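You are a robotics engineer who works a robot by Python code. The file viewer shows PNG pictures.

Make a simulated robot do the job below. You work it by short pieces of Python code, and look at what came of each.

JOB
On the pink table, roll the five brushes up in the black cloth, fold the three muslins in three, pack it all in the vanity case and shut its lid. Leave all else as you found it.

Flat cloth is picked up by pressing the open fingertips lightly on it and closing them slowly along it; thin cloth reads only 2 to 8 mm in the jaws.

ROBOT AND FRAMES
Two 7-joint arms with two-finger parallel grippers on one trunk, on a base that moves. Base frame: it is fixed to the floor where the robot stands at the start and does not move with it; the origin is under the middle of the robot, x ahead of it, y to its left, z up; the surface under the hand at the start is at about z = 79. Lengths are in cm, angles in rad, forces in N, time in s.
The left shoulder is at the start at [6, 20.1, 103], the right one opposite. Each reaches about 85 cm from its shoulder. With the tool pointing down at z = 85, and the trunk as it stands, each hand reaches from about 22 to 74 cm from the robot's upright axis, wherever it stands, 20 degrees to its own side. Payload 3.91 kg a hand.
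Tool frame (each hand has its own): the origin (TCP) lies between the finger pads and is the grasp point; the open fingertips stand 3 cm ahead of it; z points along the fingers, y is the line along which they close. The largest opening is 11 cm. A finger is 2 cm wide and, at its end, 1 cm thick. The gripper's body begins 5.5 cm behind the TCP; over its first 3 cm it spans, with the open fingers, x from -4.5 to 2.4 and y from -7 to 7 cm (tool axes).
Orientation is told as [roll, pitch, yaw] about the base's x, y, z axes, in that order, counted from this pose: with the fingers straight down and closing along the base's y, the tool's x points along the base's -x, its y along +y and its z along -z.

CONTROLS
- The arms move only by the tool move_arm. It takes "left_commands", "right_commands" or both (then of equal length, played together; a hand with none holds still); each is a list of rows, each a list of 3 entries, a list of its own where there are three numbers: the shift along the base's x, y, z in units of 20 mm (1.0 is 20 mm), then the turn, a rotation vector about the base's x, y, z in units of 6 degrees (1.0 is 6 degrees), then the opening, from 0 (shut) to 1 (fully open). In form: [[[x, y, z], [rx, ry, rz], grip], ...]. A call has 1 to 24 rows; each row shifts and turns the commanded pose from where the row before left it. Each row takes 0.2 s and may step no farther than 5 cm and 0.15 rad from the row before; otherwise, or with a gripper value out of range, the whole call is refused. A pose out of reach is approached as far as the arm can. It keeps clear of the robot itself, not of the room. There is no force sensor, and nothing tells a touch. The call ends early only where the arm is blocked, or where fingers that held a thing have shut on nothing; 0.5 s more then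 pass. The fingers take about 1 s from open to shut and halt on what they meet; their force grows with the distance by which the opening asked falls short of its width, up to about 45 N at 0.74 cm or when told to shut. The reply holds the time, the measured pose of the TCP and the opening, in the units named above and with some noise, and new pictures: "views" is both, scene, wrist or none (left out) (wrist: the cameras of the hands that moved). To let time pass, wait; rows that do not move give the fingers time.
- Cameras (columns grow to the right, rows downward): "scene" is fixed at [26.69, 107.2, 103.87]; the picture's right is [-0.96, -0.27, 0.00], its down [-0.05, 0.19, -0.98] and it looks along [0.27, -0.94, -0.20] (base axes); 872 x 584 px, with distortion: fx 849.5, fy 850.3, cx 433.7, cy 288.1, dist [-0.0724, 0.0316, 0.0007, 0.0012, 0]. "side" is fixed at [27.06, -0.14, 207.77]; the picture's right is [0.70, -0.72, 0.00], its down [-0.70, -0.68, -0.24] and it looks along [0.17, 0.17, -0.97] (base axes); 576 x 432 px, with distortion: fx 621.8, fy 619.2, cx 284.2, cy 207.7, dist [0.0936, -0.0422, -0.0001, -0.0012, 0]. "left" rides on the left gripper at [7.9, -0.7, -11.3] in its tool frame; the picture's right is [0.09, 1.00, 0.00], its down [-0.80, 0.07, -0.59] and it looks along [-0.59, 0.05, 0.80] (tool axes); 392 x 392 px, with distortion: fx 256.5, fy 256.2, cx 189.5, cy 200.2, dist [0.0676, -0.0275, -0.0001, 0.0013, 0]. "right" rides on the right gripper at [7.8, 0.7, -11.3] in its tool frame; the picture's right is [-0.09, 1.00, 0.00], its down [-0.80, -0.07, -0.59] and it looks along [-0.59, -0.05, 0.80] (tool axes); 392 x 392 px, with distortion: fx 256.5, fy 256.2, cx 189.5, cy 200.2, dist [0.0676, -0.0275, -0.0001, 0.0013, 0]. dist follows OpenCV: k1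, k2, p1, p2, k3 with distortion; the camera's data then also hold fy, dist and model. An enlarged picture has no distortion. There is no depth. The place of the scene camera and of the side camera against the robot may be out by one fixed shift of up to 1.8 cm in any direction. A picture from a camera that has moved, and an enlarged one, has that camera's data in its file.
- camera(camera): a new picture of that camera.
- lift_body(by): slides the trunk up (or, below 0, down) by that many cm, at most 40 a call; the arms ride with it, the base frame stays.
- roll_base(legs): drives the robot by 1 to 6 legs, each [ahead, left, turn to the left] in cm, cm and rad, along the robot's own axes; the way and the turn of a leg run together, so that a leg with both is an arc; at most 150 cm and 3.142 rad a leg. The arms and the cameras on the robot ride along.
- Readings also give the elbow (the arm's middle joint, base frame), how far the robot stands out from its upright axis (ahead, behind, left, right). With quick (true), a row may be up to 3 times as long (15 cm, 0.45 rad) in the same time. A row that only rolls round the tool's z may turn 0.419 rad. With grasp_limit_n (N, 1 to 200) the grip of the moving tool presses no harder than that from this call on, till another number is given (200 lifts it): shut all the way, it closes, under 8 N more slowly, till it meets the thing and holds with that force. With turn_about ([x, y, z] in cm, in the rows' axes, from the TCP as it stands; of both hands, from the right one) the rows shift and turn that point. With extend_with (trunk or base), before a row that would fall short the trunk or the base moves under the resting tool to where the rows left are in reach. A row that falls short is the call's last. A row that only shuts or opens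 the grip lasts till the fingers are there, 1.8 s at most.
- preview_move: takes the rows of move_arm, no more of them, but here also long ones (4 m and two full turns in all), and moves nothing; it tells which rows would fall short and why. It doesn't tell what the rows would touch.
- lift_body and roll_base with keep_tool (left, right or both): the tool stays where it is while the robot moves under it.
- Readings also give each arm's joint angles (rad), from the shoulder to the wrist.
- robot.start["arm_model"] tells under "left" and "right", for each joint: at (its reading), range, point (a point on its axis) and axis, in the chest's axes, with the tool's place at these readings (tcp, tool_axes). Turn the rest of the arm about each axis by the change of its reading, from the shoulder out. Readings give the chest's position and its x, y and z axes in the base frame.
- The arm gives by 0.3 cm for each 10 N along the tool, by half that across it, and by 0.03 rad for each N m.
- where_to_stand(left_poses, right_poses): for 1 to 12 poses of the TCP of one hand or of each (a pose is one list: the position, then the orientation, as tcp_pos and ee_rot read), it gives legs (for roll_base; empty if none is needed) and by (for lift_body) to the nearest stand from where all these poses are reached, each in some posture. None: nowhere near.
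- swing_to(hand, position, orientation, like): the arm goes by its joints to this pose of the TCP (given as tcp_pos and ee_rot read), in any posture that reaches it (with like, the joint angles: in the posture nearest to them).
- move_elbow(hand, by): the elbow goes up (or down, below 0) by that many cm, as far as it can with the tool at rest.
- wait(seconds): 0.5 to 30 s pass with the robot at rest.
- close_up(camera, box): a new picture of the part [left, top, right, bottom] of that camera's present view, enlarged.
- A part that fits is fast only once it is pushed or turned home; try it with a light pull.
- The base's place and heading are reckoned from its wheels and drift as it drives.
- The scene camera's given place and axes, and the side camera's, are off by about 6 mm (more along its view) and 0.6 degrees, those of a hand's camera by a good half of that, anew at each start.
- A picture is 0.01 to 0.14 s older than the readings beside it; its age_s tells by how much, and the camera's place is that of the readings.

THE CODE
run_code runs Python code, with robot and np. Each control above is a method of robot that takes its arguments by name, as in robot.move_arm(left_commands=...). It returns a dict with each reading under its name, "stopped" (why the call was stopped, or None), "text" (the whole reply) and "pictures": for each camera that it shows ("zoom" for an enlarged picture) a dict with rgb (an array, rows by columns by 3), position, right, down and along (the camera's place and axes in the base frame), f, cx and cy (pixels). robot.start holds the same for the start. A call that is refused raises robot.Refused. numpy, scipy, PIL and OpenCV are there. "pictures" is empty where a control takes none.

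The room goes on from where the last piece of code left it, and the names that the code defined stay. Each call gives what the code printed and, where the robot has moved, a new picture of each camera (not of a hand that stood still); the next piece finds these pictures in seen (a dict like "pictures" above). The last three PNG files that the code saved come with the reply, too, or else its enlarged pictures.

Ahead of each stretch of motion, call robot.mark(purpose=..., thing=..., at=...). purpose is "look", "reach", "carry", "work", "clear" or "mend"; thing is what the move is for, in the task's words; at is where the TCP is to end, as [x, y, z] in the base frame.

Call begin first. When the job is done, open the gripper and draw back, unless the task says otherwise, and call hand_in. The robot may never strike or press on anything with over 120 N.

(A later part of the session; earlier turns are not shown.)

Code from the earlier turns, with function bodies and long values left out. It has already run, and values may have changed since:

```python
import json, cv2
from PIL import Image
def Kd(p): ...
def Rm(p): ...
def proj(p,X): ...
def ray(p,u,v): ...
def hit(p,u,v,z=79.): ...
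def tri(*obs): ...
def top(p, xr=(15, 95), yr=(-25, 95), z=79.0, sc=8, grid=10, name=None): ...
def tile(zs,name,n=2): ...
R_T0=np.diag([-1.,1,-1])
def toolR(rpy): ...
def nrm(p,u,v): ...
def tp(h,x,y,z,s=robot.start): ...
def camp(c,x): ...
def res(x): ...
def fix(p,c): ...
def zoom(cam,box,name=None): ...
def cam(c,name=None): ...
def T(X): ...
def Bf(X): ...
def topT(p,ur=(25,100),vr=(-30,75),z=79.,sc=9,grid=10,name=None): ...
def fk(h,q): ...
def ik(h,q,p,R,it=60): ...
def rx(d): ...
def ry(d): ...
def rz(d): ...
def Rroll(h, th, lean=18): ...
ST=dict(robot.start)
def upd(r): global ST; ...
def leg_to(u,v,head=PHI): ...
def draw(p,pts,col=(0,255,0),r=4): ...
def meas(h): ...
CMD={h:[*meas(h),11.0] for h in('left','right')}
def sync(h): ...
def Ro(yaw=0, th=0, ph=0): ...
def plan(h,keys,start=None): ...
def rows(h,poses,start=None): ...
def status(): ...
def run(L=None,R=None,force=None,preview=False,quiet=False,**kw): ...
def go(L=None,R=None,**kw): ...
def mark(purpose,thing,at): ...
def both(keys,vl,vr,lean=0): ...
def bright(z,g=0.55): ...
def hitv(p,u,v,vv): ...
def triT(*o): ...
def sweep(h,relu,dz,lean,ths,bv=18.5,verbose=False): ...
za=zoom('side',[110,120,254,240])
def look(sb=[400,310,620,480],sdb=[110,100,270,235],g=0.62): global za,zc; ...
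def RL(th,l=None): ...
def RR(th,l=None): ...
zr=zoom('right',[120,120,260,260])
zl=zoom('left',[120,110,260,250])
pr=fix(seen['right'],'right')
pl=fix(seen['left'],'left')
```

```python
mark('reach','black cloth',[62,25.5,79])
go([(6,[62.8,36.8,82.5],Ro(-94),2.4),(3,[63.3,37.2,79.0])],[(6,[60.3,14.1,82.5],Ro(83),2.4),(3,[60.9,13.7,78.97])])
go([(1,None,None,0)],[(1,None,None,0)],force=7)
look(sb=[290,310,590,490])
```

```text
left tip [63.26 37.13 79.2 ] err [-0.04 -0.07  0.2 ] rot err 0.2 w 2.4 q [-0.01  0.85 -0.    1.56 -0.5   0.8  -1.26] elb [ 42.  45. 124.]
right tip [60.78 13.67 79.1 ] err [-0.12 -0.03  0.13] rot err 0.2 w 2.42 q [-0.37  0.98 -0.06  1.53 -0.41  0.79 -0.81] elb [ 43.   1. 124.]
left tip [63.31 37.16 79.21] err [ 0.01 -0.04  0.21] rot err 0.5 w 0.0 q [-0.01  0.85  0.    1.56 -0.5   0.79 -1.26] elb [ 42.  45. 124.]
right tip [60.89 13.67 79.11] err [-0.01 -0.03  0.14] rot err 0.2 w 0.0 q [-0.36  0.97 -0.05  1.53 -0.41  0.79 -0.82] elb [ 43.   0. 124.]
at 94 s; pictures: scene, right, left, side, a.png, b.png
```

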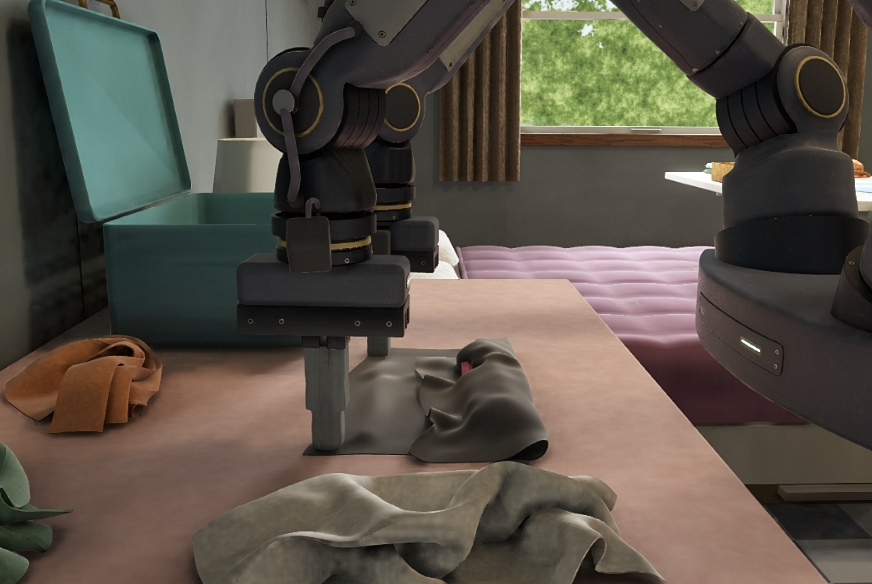

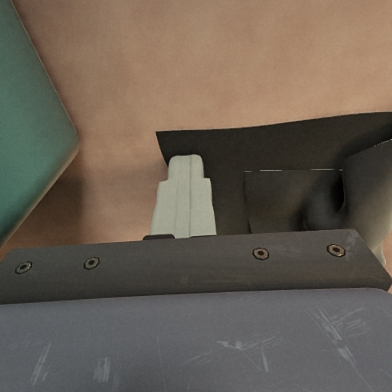

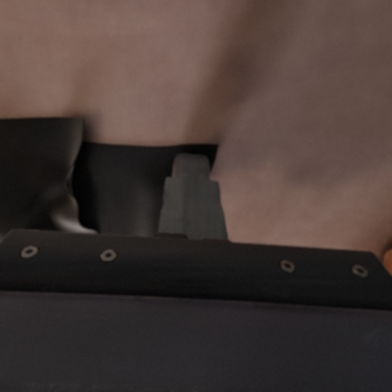

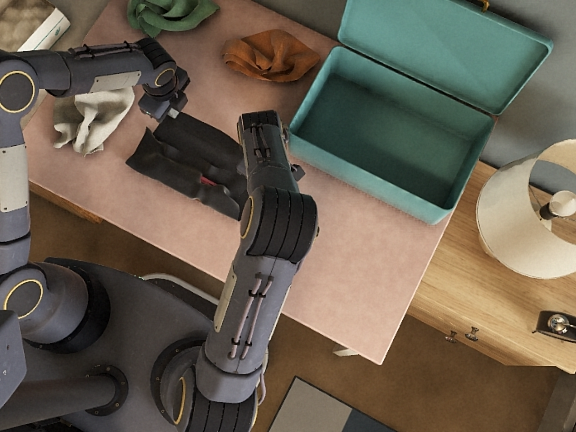

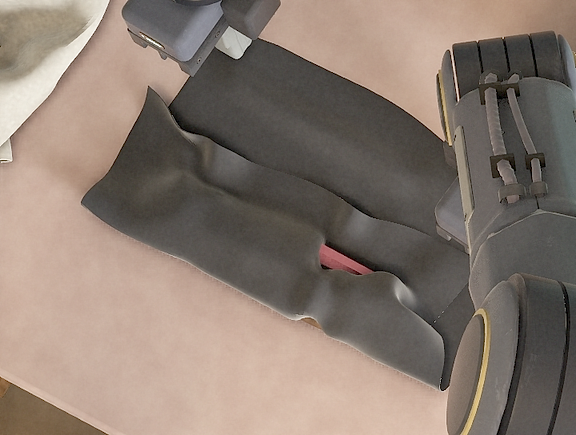

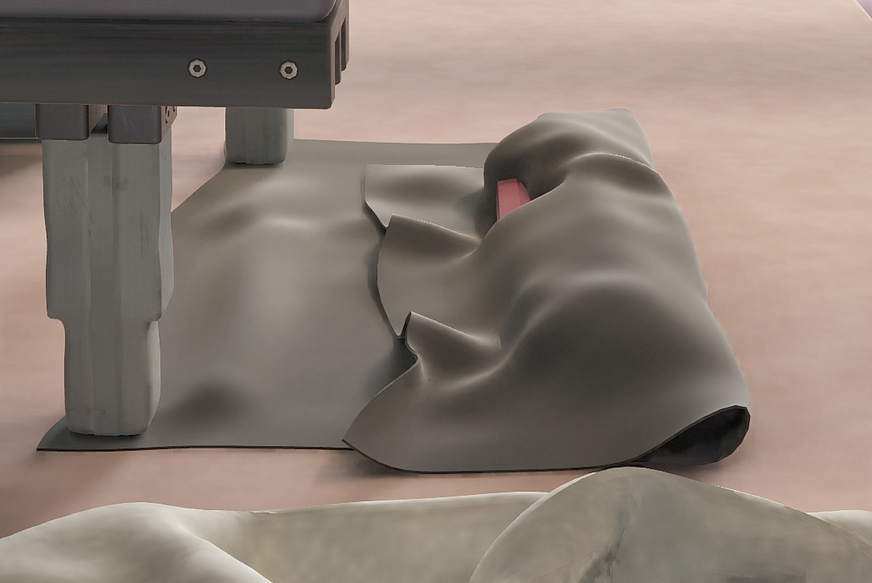

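```python
mark('mend','black cloth',[62.5,26,79])
go([(2,[63.4,37.2,80.3]),(7,[63.7,37.3,80.6],Ro(-94,3),3.7),(3,[63.7,37.3,78.97])],[(2,[60.9,13.9,80.3]),(10,[61.4,15,80.8],Ro(-6),5),(2,[61.5,15,78.95])])
look(sb=[270,310,570,490])
```

```text
Traceback (most recent call last):
  File "code42", line 3, in <module>
    go([(2,[63.4,37.2,80.3]),(7,[63.7,37.3,80.6],Ro(-94,3),3.7),(3,[63.7,37.3,78.97])],[(2,[60.9,13.9,80.3]),(10,[61.4,15,80.8],Ro(-6),5),(2,[61.5,15,78.95])])
    ~~^^^^^^^^^^^^^^^^^^^^^^^^^^^^^^^^^^^^^^^^^^^^^^^^^^^^^^^^^^^^^^^^^^^^^^^^^^^^^^^^^^^^^^^^^^^^^^^^^^^^^^^^^^^^^^^^^^^^^^^^^^^^^^^^^^^^^^^^^^^^^^^^^^^^^^^^^
  File "code13", line 57, in go
    def go(L=None,R=None,**kw): return run(plan('left',L) if L else None,plan('right',R) if R else None,**kw)
                                       ~~~^^^^^^^^^^^^^^^^^^^^^^^^^^^^^^^^^^^^^^^^^^^^^^^^^^^^^^^^^^^^^^^^^^^
  File "code13", line 39, in run
    if (ms>4.99 or mr>0.1499) and not preview and not kw.get('quick'): raise ValueError('%s too fast %.2f %.3f'%(h,ms,mr))
                                                                       ^^^^^^^^^^^^^^^^^^^^^^^^^^^^^^^^^^^^^^^^^^^^^^^^^^^
ValueError: right too fast 1.02 0.155
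at 94 s; pictures: none, as the robot has not moved
```

```python
go([(2,[63.4,37.2,80.3]),(9,[63.7,37.3,80.6],Ro(-94,3),3.7),(3,[63.7,37.3,78.97])],[(2,[60.9,13.9,80.3],Ro(72)),(10,[61.4,15,80.8],Ro(-6),5),(2,[61.5,15,78.95])])
look(sb=[270,310,570,490])
go([(1,None,None,0)],[(1,None,None,0)],force=7)
zc2=zoom('scene',[270,310,570,490]); Image.fromarray(bright(zc2,0.7)).save('c.png')
```

```text
left tip [63.72 37.27 79.2 ] err [ 0.02 -0.03  0.23] rot err 0.6 w 3.7 q [ 0.    0.88  0.02  1.49 -0.47  0.88 -1.3 ] elb [ 43.  46. 123.]
right tip [61.44 14.98 79.11] err [-0.06 -0.02  0.16] rot err 0.2 w 5.0 q [-0.61  1.05 -0.41  1.49  0.03  0.78  0.45] elb [ 41.   8. 124.]
left tip [63.69 37.24 79.22] err [-0.01 -0.06  0.25] rot err 0.3 w 0.76 q [ 0.    0.88  0.02  1.48 -0.47  0.89 -1.3 ] elb [ 43.  45. 123.]
right tip [61.47 15.08 79.11] err [-0.03  0.08  0.16] rot err 0.3 w 0.5 q [-0.61  1.05 -0.41  1.49  0.04  0.77  0.45] elb [ 41.   8. 125.]
at 100 s; pictures: scene, right, left, side, a.png, b.png, c.png
```

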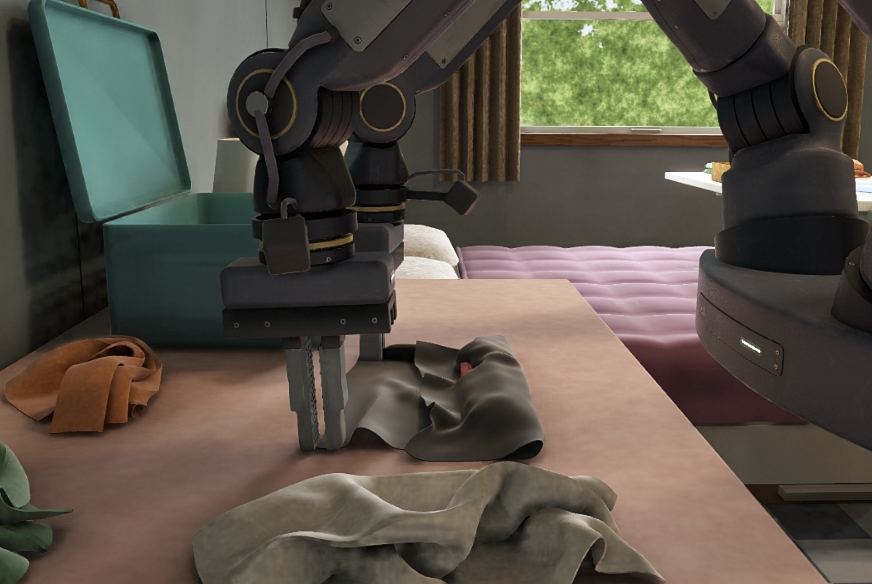

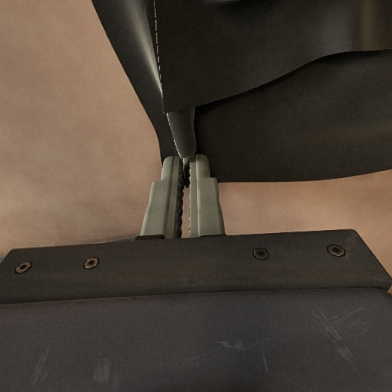

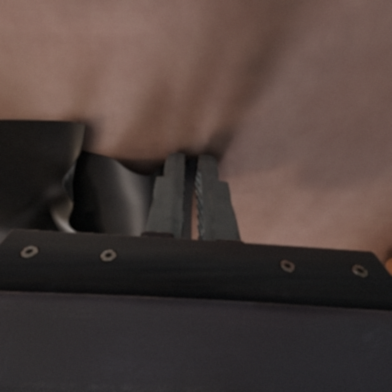

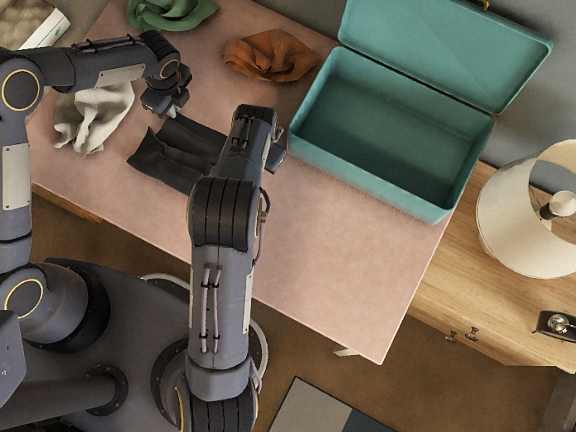

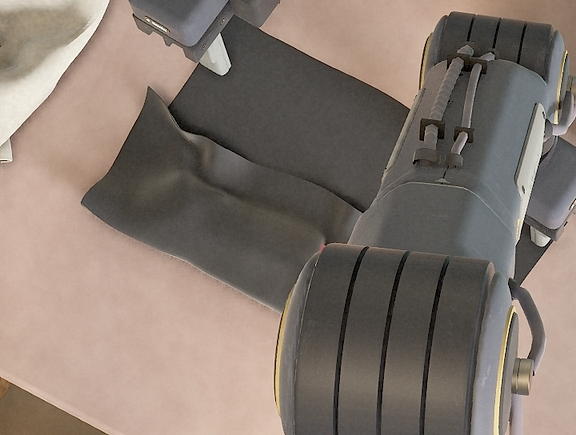

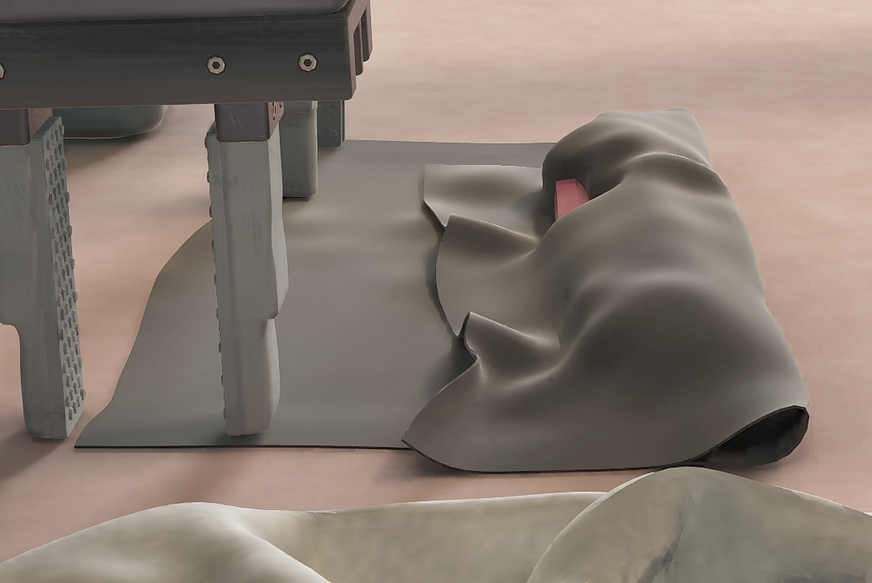

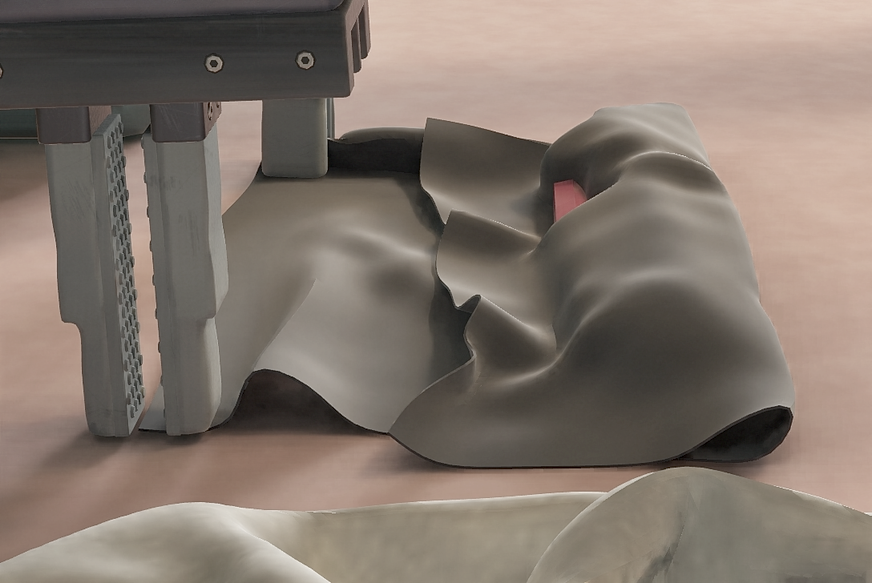

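```python
zl=zoom('left',[130,110,250,230]); Image.fromarray(cv2.resize(bright(zl,0.5),None,fx=1.5,fy=1.5)).save('c.png')
r=upd(robot.wait(seconds=0.5)); print(ST['left_width'],ST['right_width'])
look(sb=[270,310,570,490])
```

```text
0.76 0.5
at 101 s; pictures: scene, side, c.png, a.png, b.png
```

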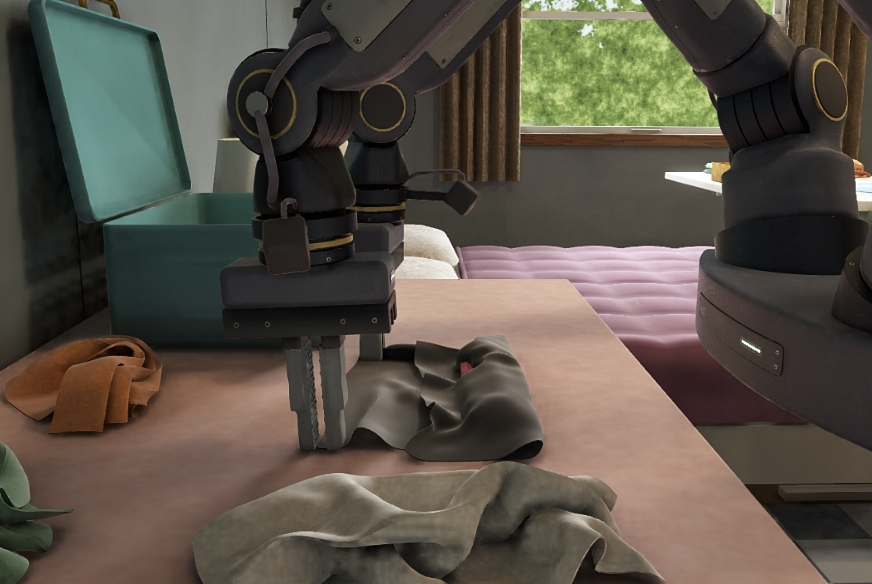

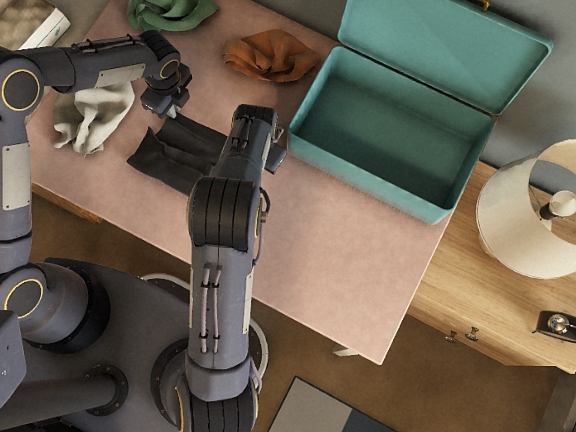

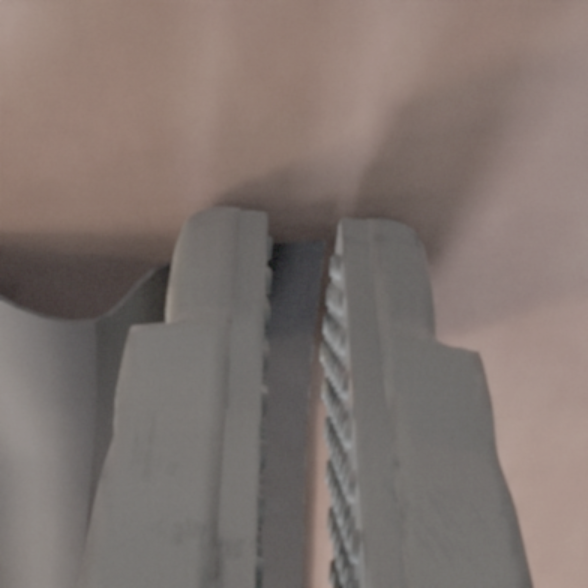

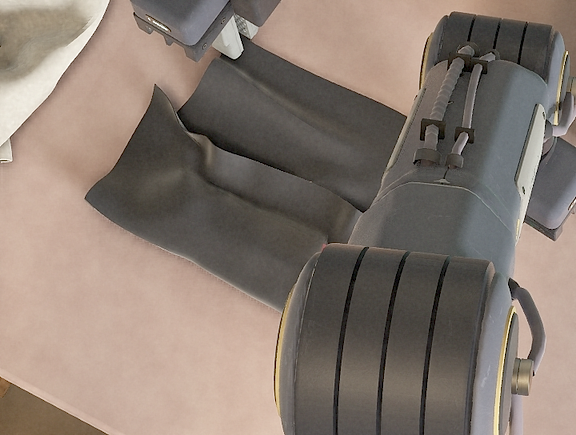

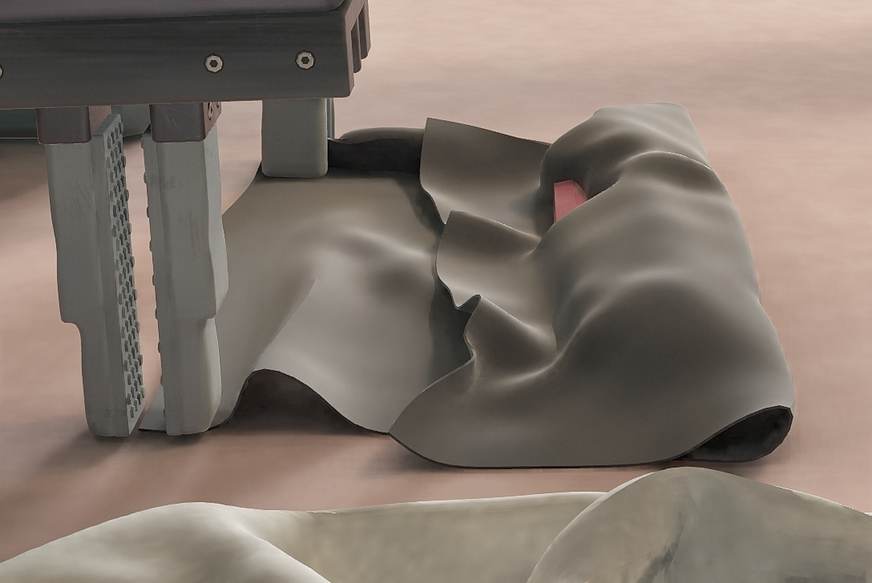

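```python
go([(1,None,None,1.6)],None,force=200,quiet=True)
go([(2,[63.7,37.2,80.6],Ro(-88,2),2),(11,[63.2,34.8,81.3],Ro(-2),5)],None)
look(sb=[270,310,570,490])
```

```text
left tip [63.13 34.84 81.27] err [-0.07  0.04 -0.03] rot err 0.5 w 5.01 q [-0.31  0.85 -0.36  1.55 -0.11  0.8   0.13] elb [ 41.  38. 126.]
right tip [61.45 14.98 79.11] err [-0.05 -0.02  0.16] rot err 0.1 w 0.25 q [-0.61  1.05 -0.41  1.49  0.04  0.78  0.44] elb [ 41.   8. 125.]
at 106 s; pictures: scene, left, side, a.png, b.png
```

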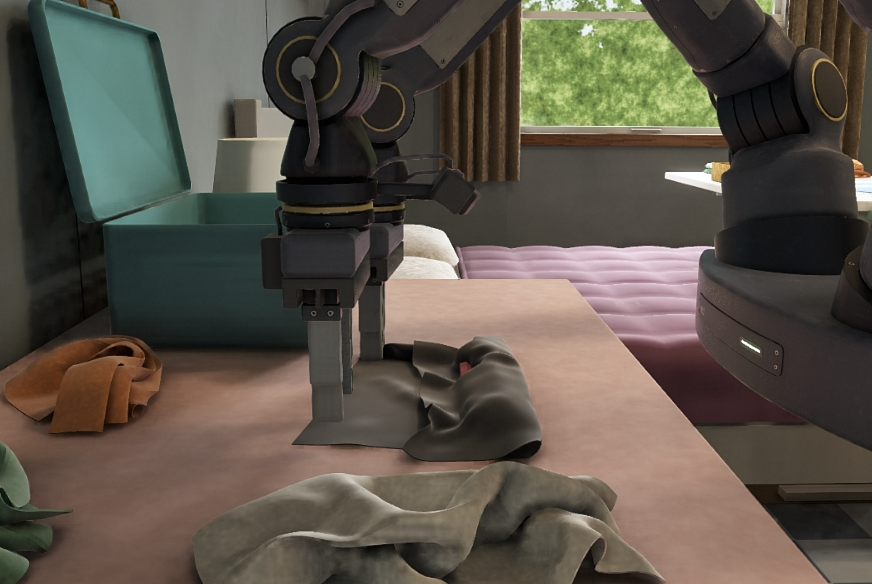

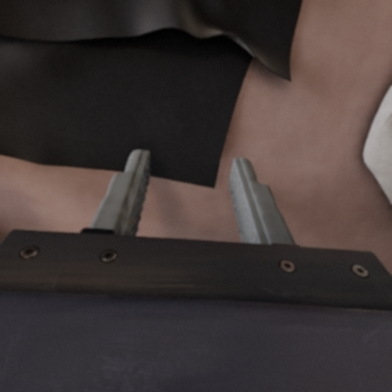

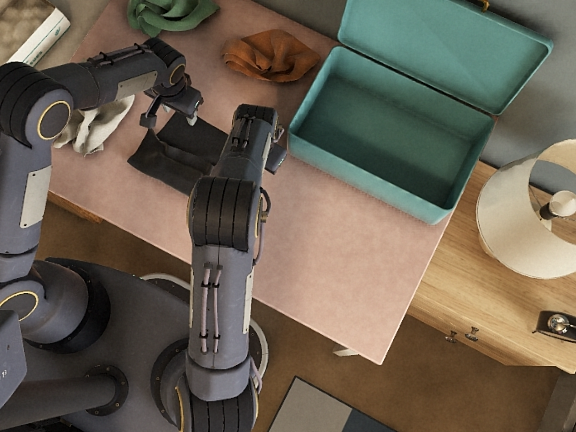

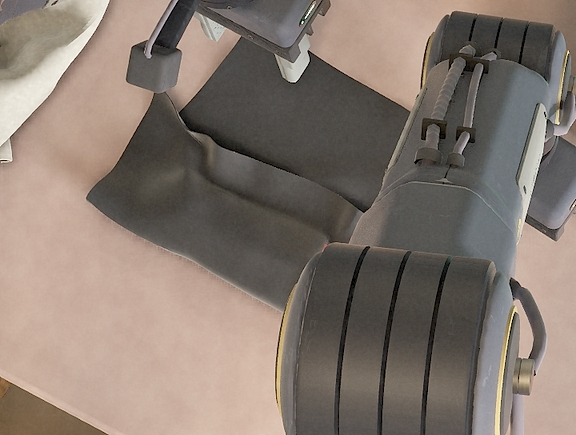

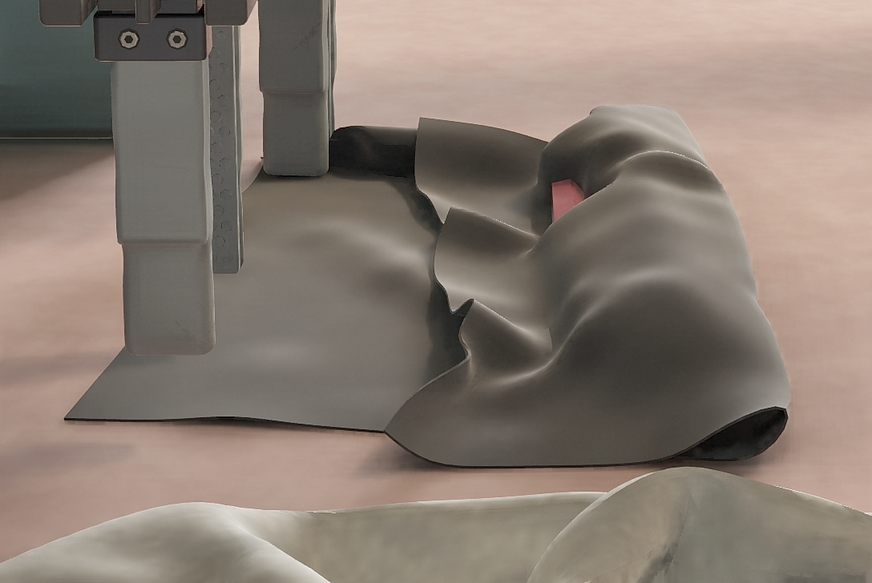

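```python
pl=fix(seen['left'],'left'); c=T(hit(pl,215,187,79.1)); print(c,T(hit(pl,100,170,79.1)),T(hit(pl,232,120,79.1)))
go([(3,[c[0]-1.4,c[1]-3.55,78.95],Ro(-4))],None)
go([(1,None,None,0),(9,None,None,0)],[(3,[61.4,15.3,79.7]),(7,[61.4,17.2,79.9])],force=12)
look(sb=[270,310,570,490])
```

```text
[65.82 36.82 79.1 ] [64.85 28.39 79.1 ] [60.71 37.3  79.1 ]
left tip [64.4  33.29 79.19] err [-0.03  0.02  0.24] rot err 0.1 w 5.01 q [-0.32  0.94 -0.36  1.49 -0.09  0.78  0.1 ] elb [ 43.  37. 125.]
right tip [61.43 14.96 79.12] err [-0.07 -0.04  0.17] rot err 0.1 w 0.25 q [-0.61  1.05 -0.41  1.49  0.04  0.78  0.44] elb [ 41.   8. 125.]
left tip [64.46 33.22 79.19] err [ 0.04 -0.05  0.24] rot err 0.3 w 1.62 q [-0.32  0.94 -0.35  1.49 -0.09  0.78  0.1 ] elb [ 43.  37. 125.]
right tip [61.37 17.15 79.87] err [-0.03 -0.05 -0.03] rot err 0.0 w 0.24 q [-0.65  1.06 -0.4   1.45  0.04  0.81  0.48] elb [ 40.   9. 124.]
at 110 s; pictures: scene, right, left, side, a.png, b.png
```

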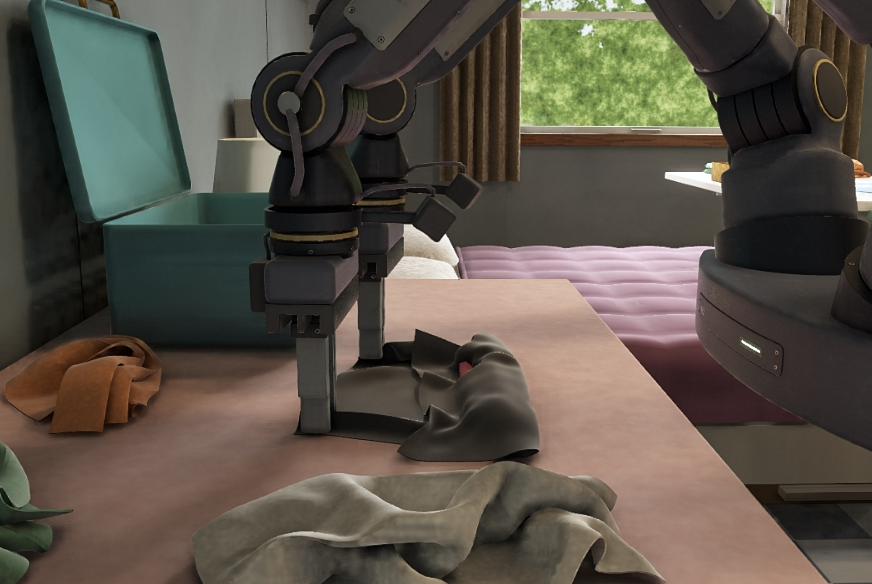

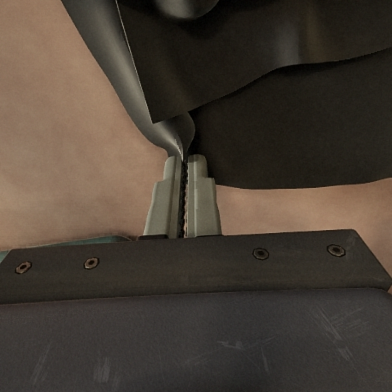

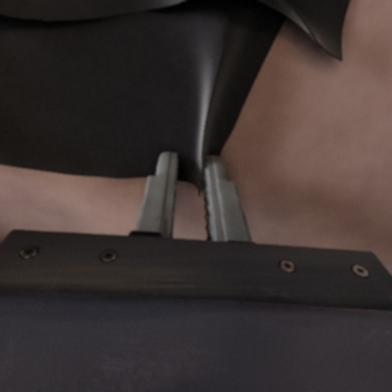

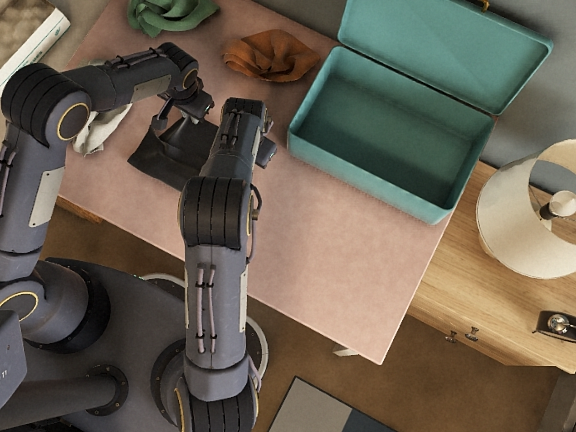

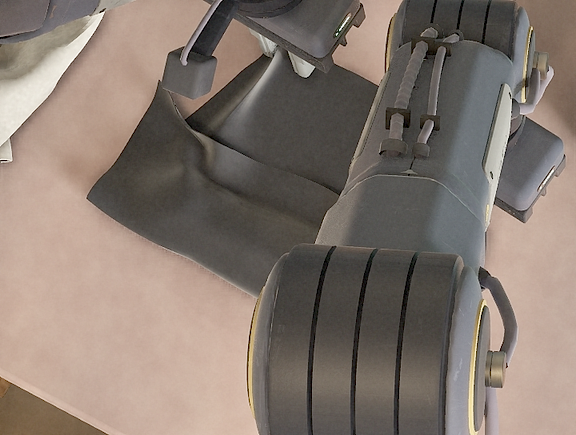

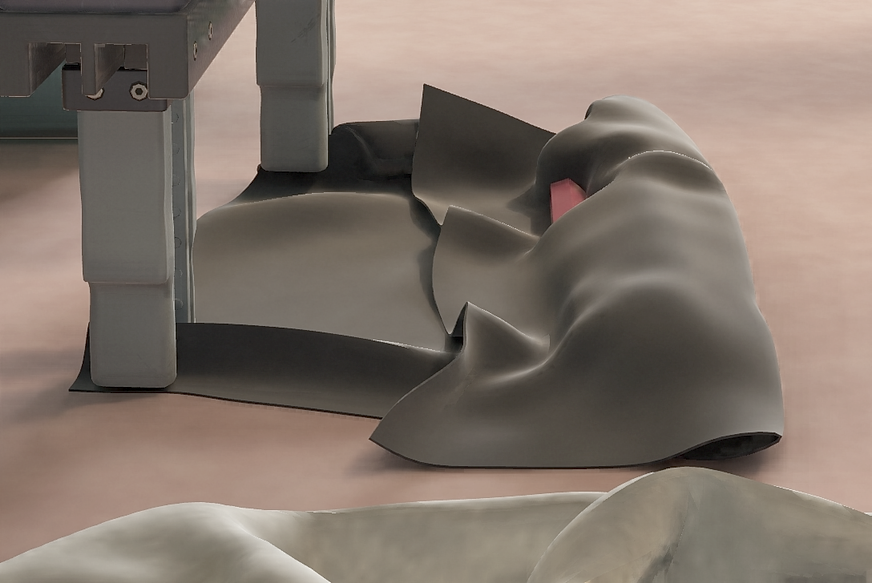

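```python
go([(1,None,None,0)],None,force=25)
mark('work','black cloth',[48,26.3,81])
def fold_R(s,f,y0=0,spin=165,lean=18,th=-15):
    # s=+1 left, -1 right; f 0..1
    return ry(th*f)@rx(-s*lean*min(1,2*f))@rz(y0*(1-f)-s*spin*f)@R_T0
KL=[(5,[62.3,33.5,83.3],fold_R(1,5/22,-4)),(6,[56.5,34,86.3],fold_R(1,11/22,-4)),(6,[50.3,34.2,84.6],fold_R(1,17/22,-4)),(5,[47.2,34.2,81.2],fold_R(1,1,-4))]
KR=[(5,[59.6,17.9,82.8],fold_R(-1,5/22,-6)),(6,[55.6,18.5,84.8],fold_R(-1,11/22,-6)),(6,[51.6,18.5,83.8],fold_R(-1,17/22,-6)),(5,[49.3,18.5,82.2],fold_R(-1,1,-6))]
r=go(KL,KR,preview=True)
if 'every row' in r['text'] and ST['left_width']>0.05:
    go(KL,KR); look()
```

```text
left tip [64.5  33.32 79.19] err [0.08 0.05 0.24] rot err 0.2 w 0.2 q [-0.31  0.94 -0.35  1.49 -0.09  0.78  0.1 ] elb [ 43.  37. 125.]
right tip [61.36 17.14 79.88] err [-0.04 -0.06 -0.02] rot err 0.0 w 0.24 q [-0.65  1.06 -0.4   1.45  0.04  0.81  0.48] elb [ 40.   9. 124.]
left rows 22 max step 1.23 0.134
right rows 22 max step 0.84 0.142
every row is in reach
left tip [47.18 34.26 81.33] err [-0.02  0.06  0.13] rot err 0.2 w 0.2 q [ 0.34  0.46  0.22  2.37 -0.91  0.11 -2.21] elb [ 31.  53. 130.]
right tip [49.22 18.49 82.21] err [-0.08 -0.01  0.01] rot err 0.4 w 0.24 q [-0.49  0.69 -0.06  2.19 -1.04  0.1  -1.49] elb [ 35.  -1. 131.]
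at 116 s; pictures: scene, right, left, side, a.png, b.png
```

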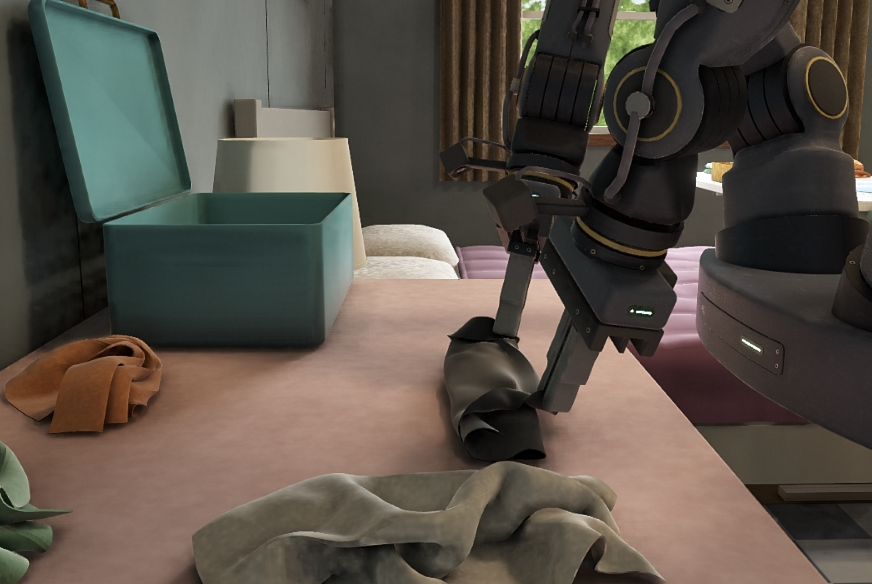

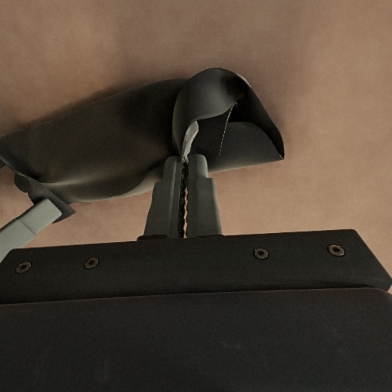

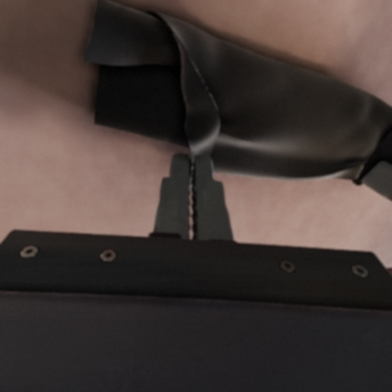

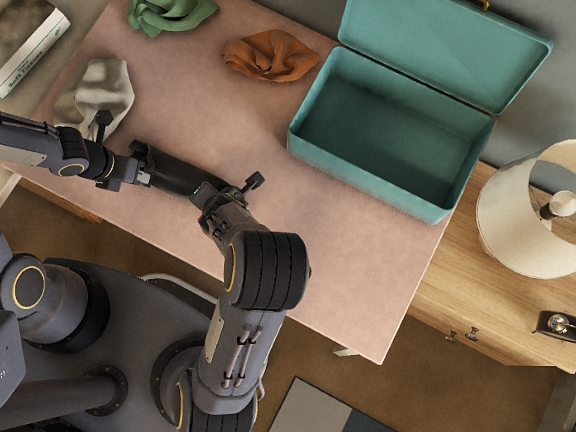

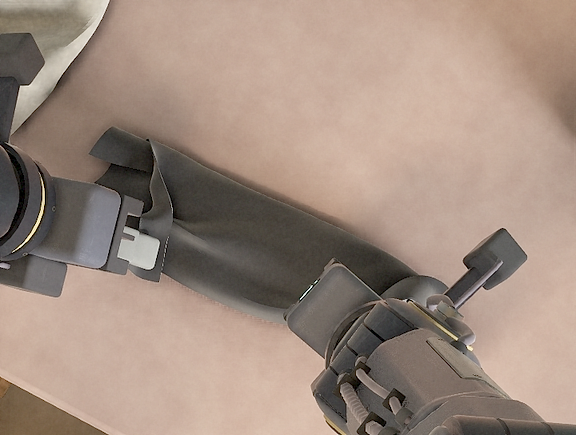

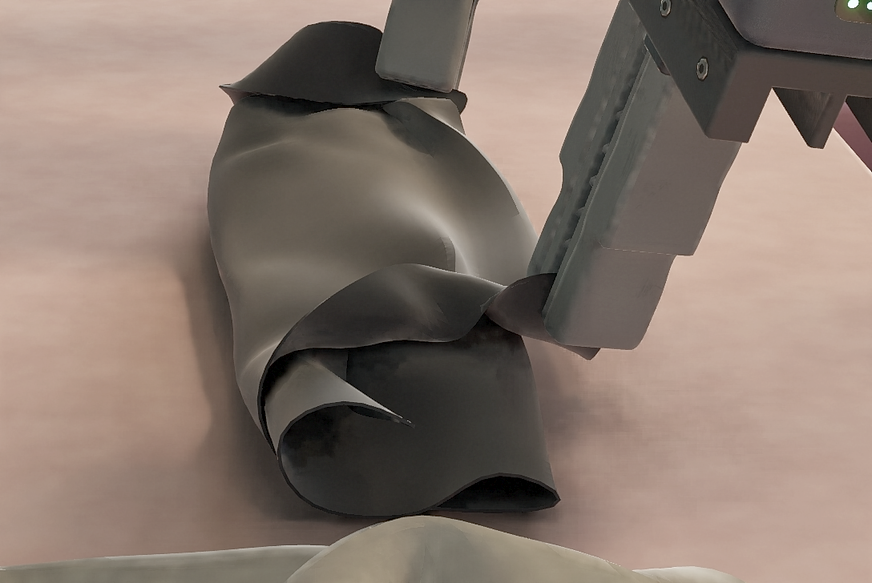

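```python
mark('mend','black cloth',[55,26.3,87])
KL=[(5,[50.5,34.2,85.3],fold_R(1,17/22,-4)),(6,[55.8,34.2,87.8],fold_R(1,11/22,-4))]
KR=[(5,[51.6,18.5,84.4],fold_R(-1,17/22,-6)),(6,[55.3,18.5,86.2],fold_R(-1,11/22,-6))]
go(KL,KR); look(sb=[380,280,620,480])
def hands(g=0.5,name='c.png',k=1.6):
    global pl,pr
    pl=cam('left'); pr=cam('right')
    tile([cv2.resize(bright(p,g)[:260],None,fx=k,fy=k,interpolation=cv2.INTER_CUBIC) for p in(pl,pr)],name)
hands()
```

```text
left tip [55.73 34.19 87.82] err [-0.07 -0.01  0.02] rot err 0.2 w 0.2 q [ 0.24  0.46  0.27  1.94 -0.26  0.63 -1.32] elb [ 32.  52. 130.]
right tip [55.21 18.57 86.16] err [-0.09  0.07 -0.04] rot err 0.2 w 0.24 q [-0.31  0.69  0.09  1.88 -0.29  0.49 -0.8 ] elb [ 37.  -5. 130.]
at 120 s; pictures: scene, right, left, side, a.png, b.png, c.png
```

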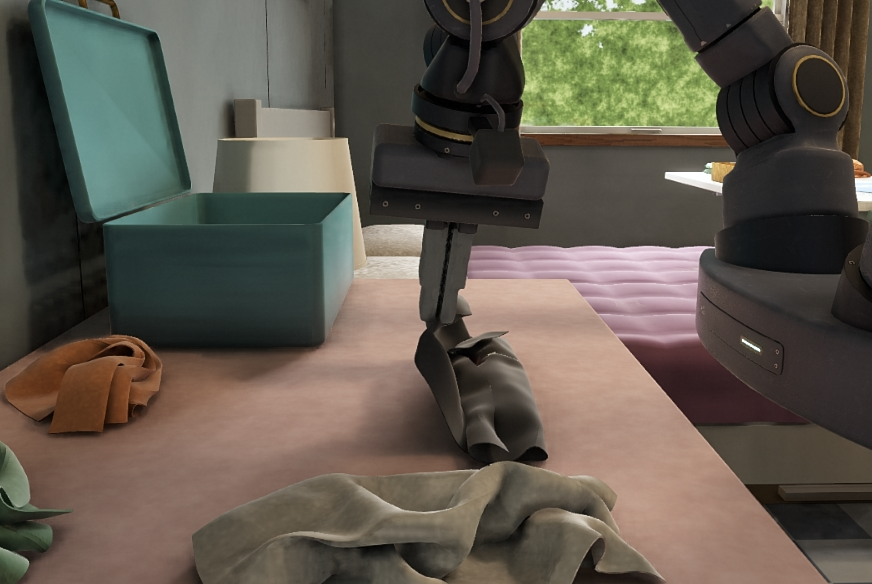

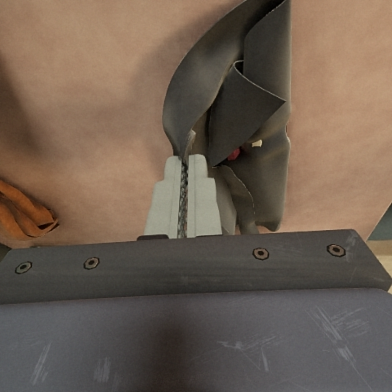

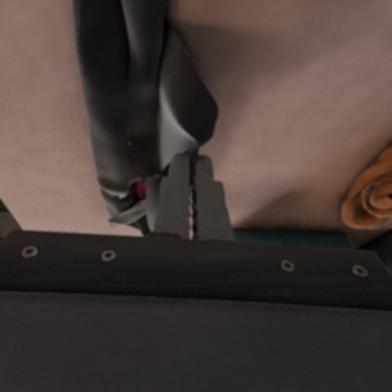

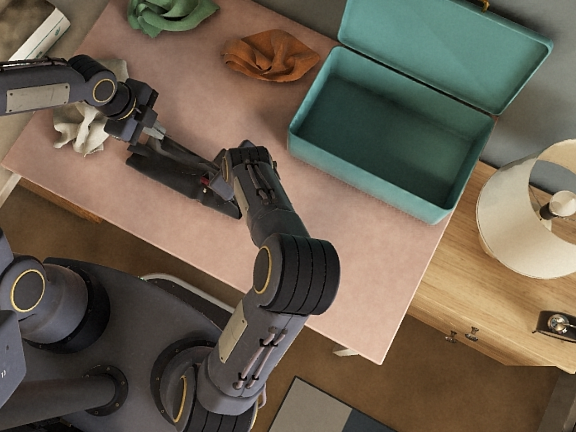

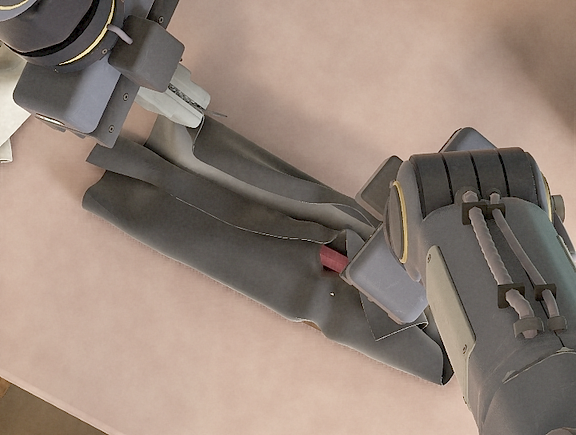

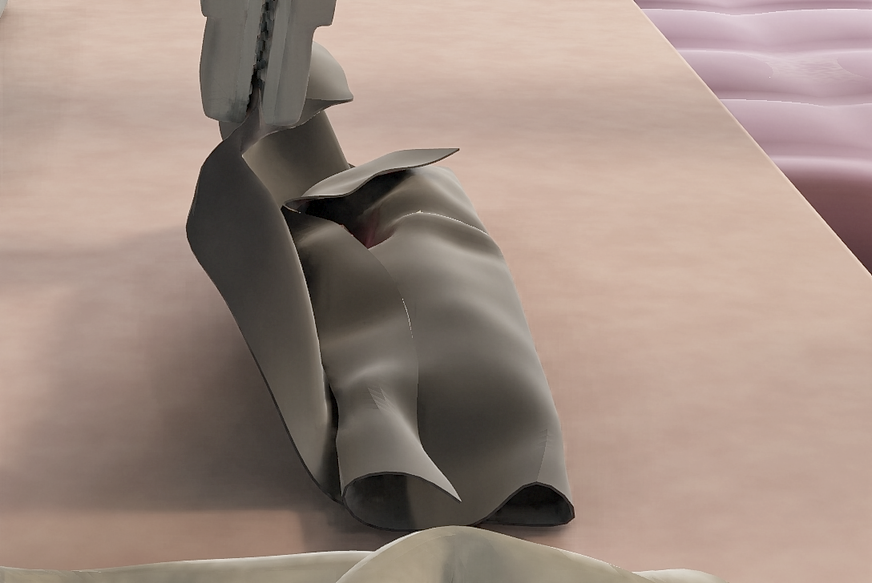

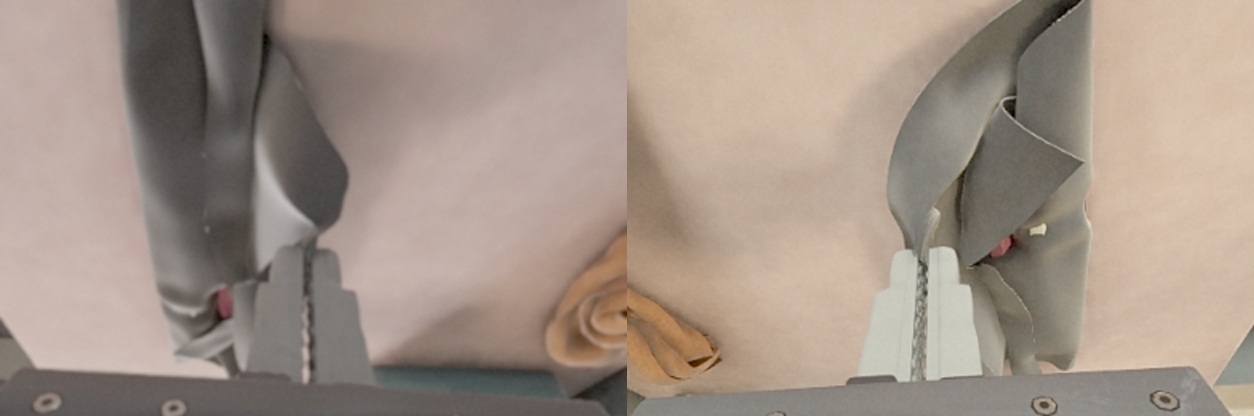

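```python
go([(7,[56.3,34.9,90.8])],[(7,[56,17.9,89.2])]); look(sb=[380,260,660,480]); hands()
```

```text
left tip [56.28 34.7  90.79] err [-0.02 -0.2  -0.01] rot err 0.4 w 0.2 q [ 0.26  0.41  0.3   1.9  -0.22  0.73 -1.34] elb [ 30.  52. 131.]
right tip [55.91 18.19 89.17] err [-0.09  0.29 -0.03] rot err 0.5 w 0.24 q [-0.3   0.63  0.13  1.84 -0.26  0.58 -0.83] elb [ 35.  -6. 131.]
at 124 s; pictures: scene, right, left, side, a.png, b.png, c.png
```

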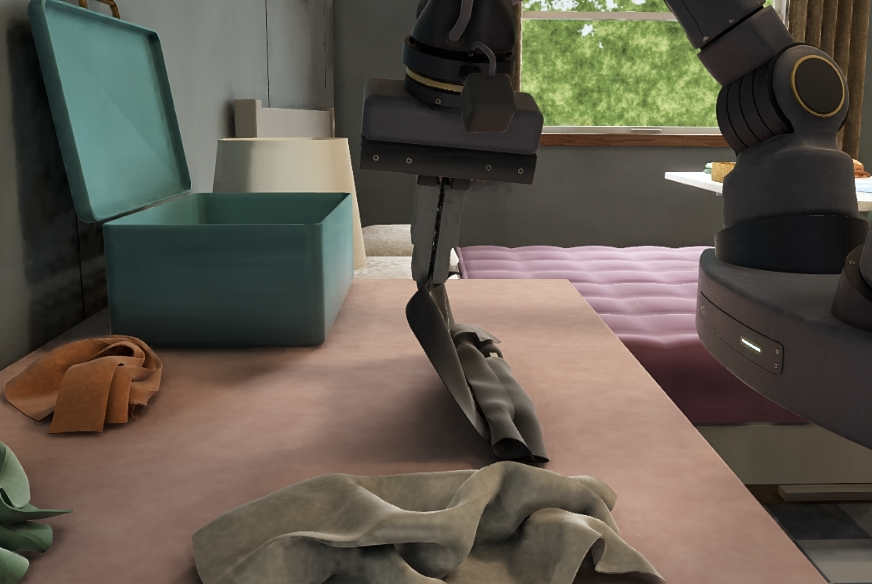

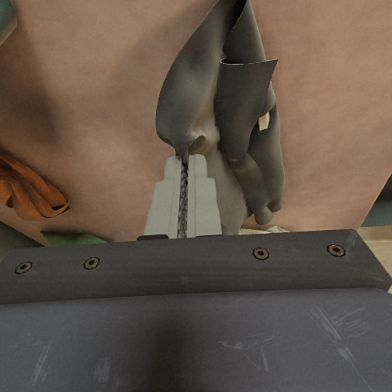

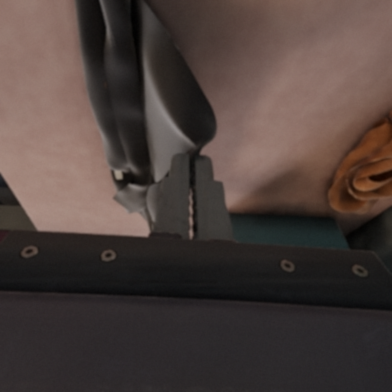

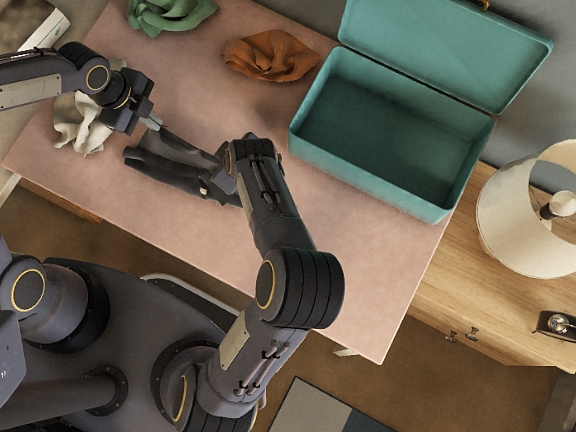

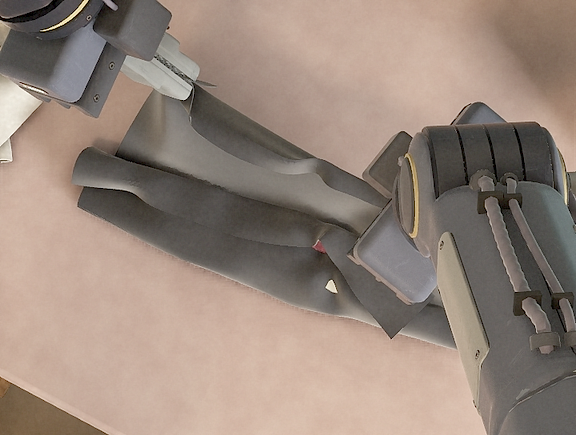

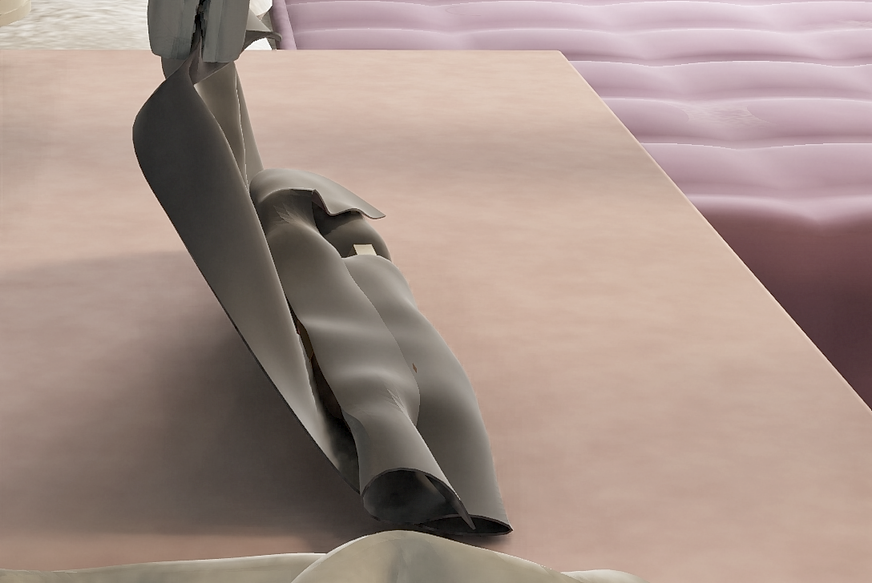

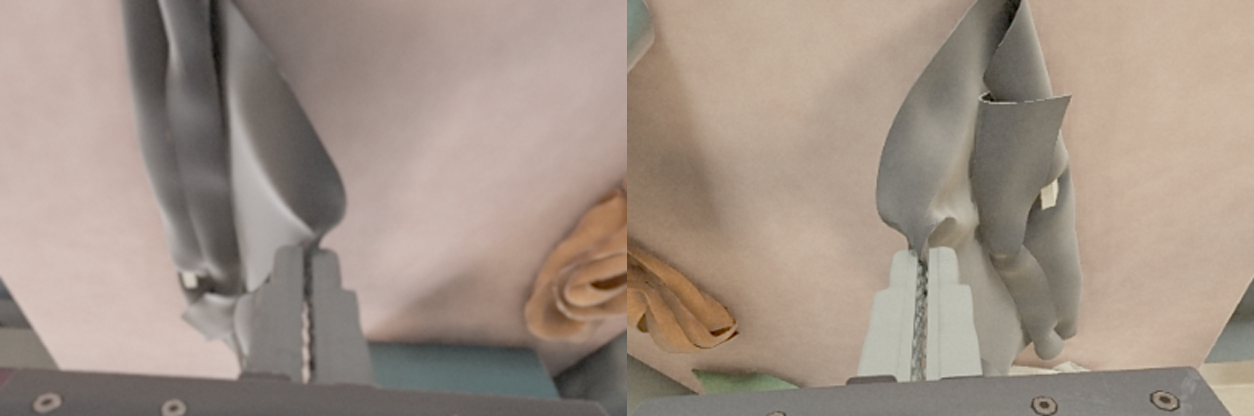

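```python
go([(5,[61,34.4,87.3]),(5,[63.6,34.3,81.5])],[(5,[59.5,18.5,86]),(5,[61.3,18.5,81.3])]); look(sb=[300,290,600,490]); hands()
```

```text
left tip [63.58 34.31 81.45] err [-0.02  0.01 -0.05] rot err 0.2 w 0.2 q [ 0.22  0.76  0.2   1.66 -0.28  0.62 -1.37] elb [ 39.  51. 124.]
right tip [61.22 18.52 81.22] err [-0.08  0.02 -0.08] rot err 0.1 w 0.24 q [-0.23  0.89  0.1   1.67 -0.3   0.5  -0.89] elb [ 42.  -4. 125.]
at 128 s; pictures: scene, right, left, side, a.png, b.png, c.png
```

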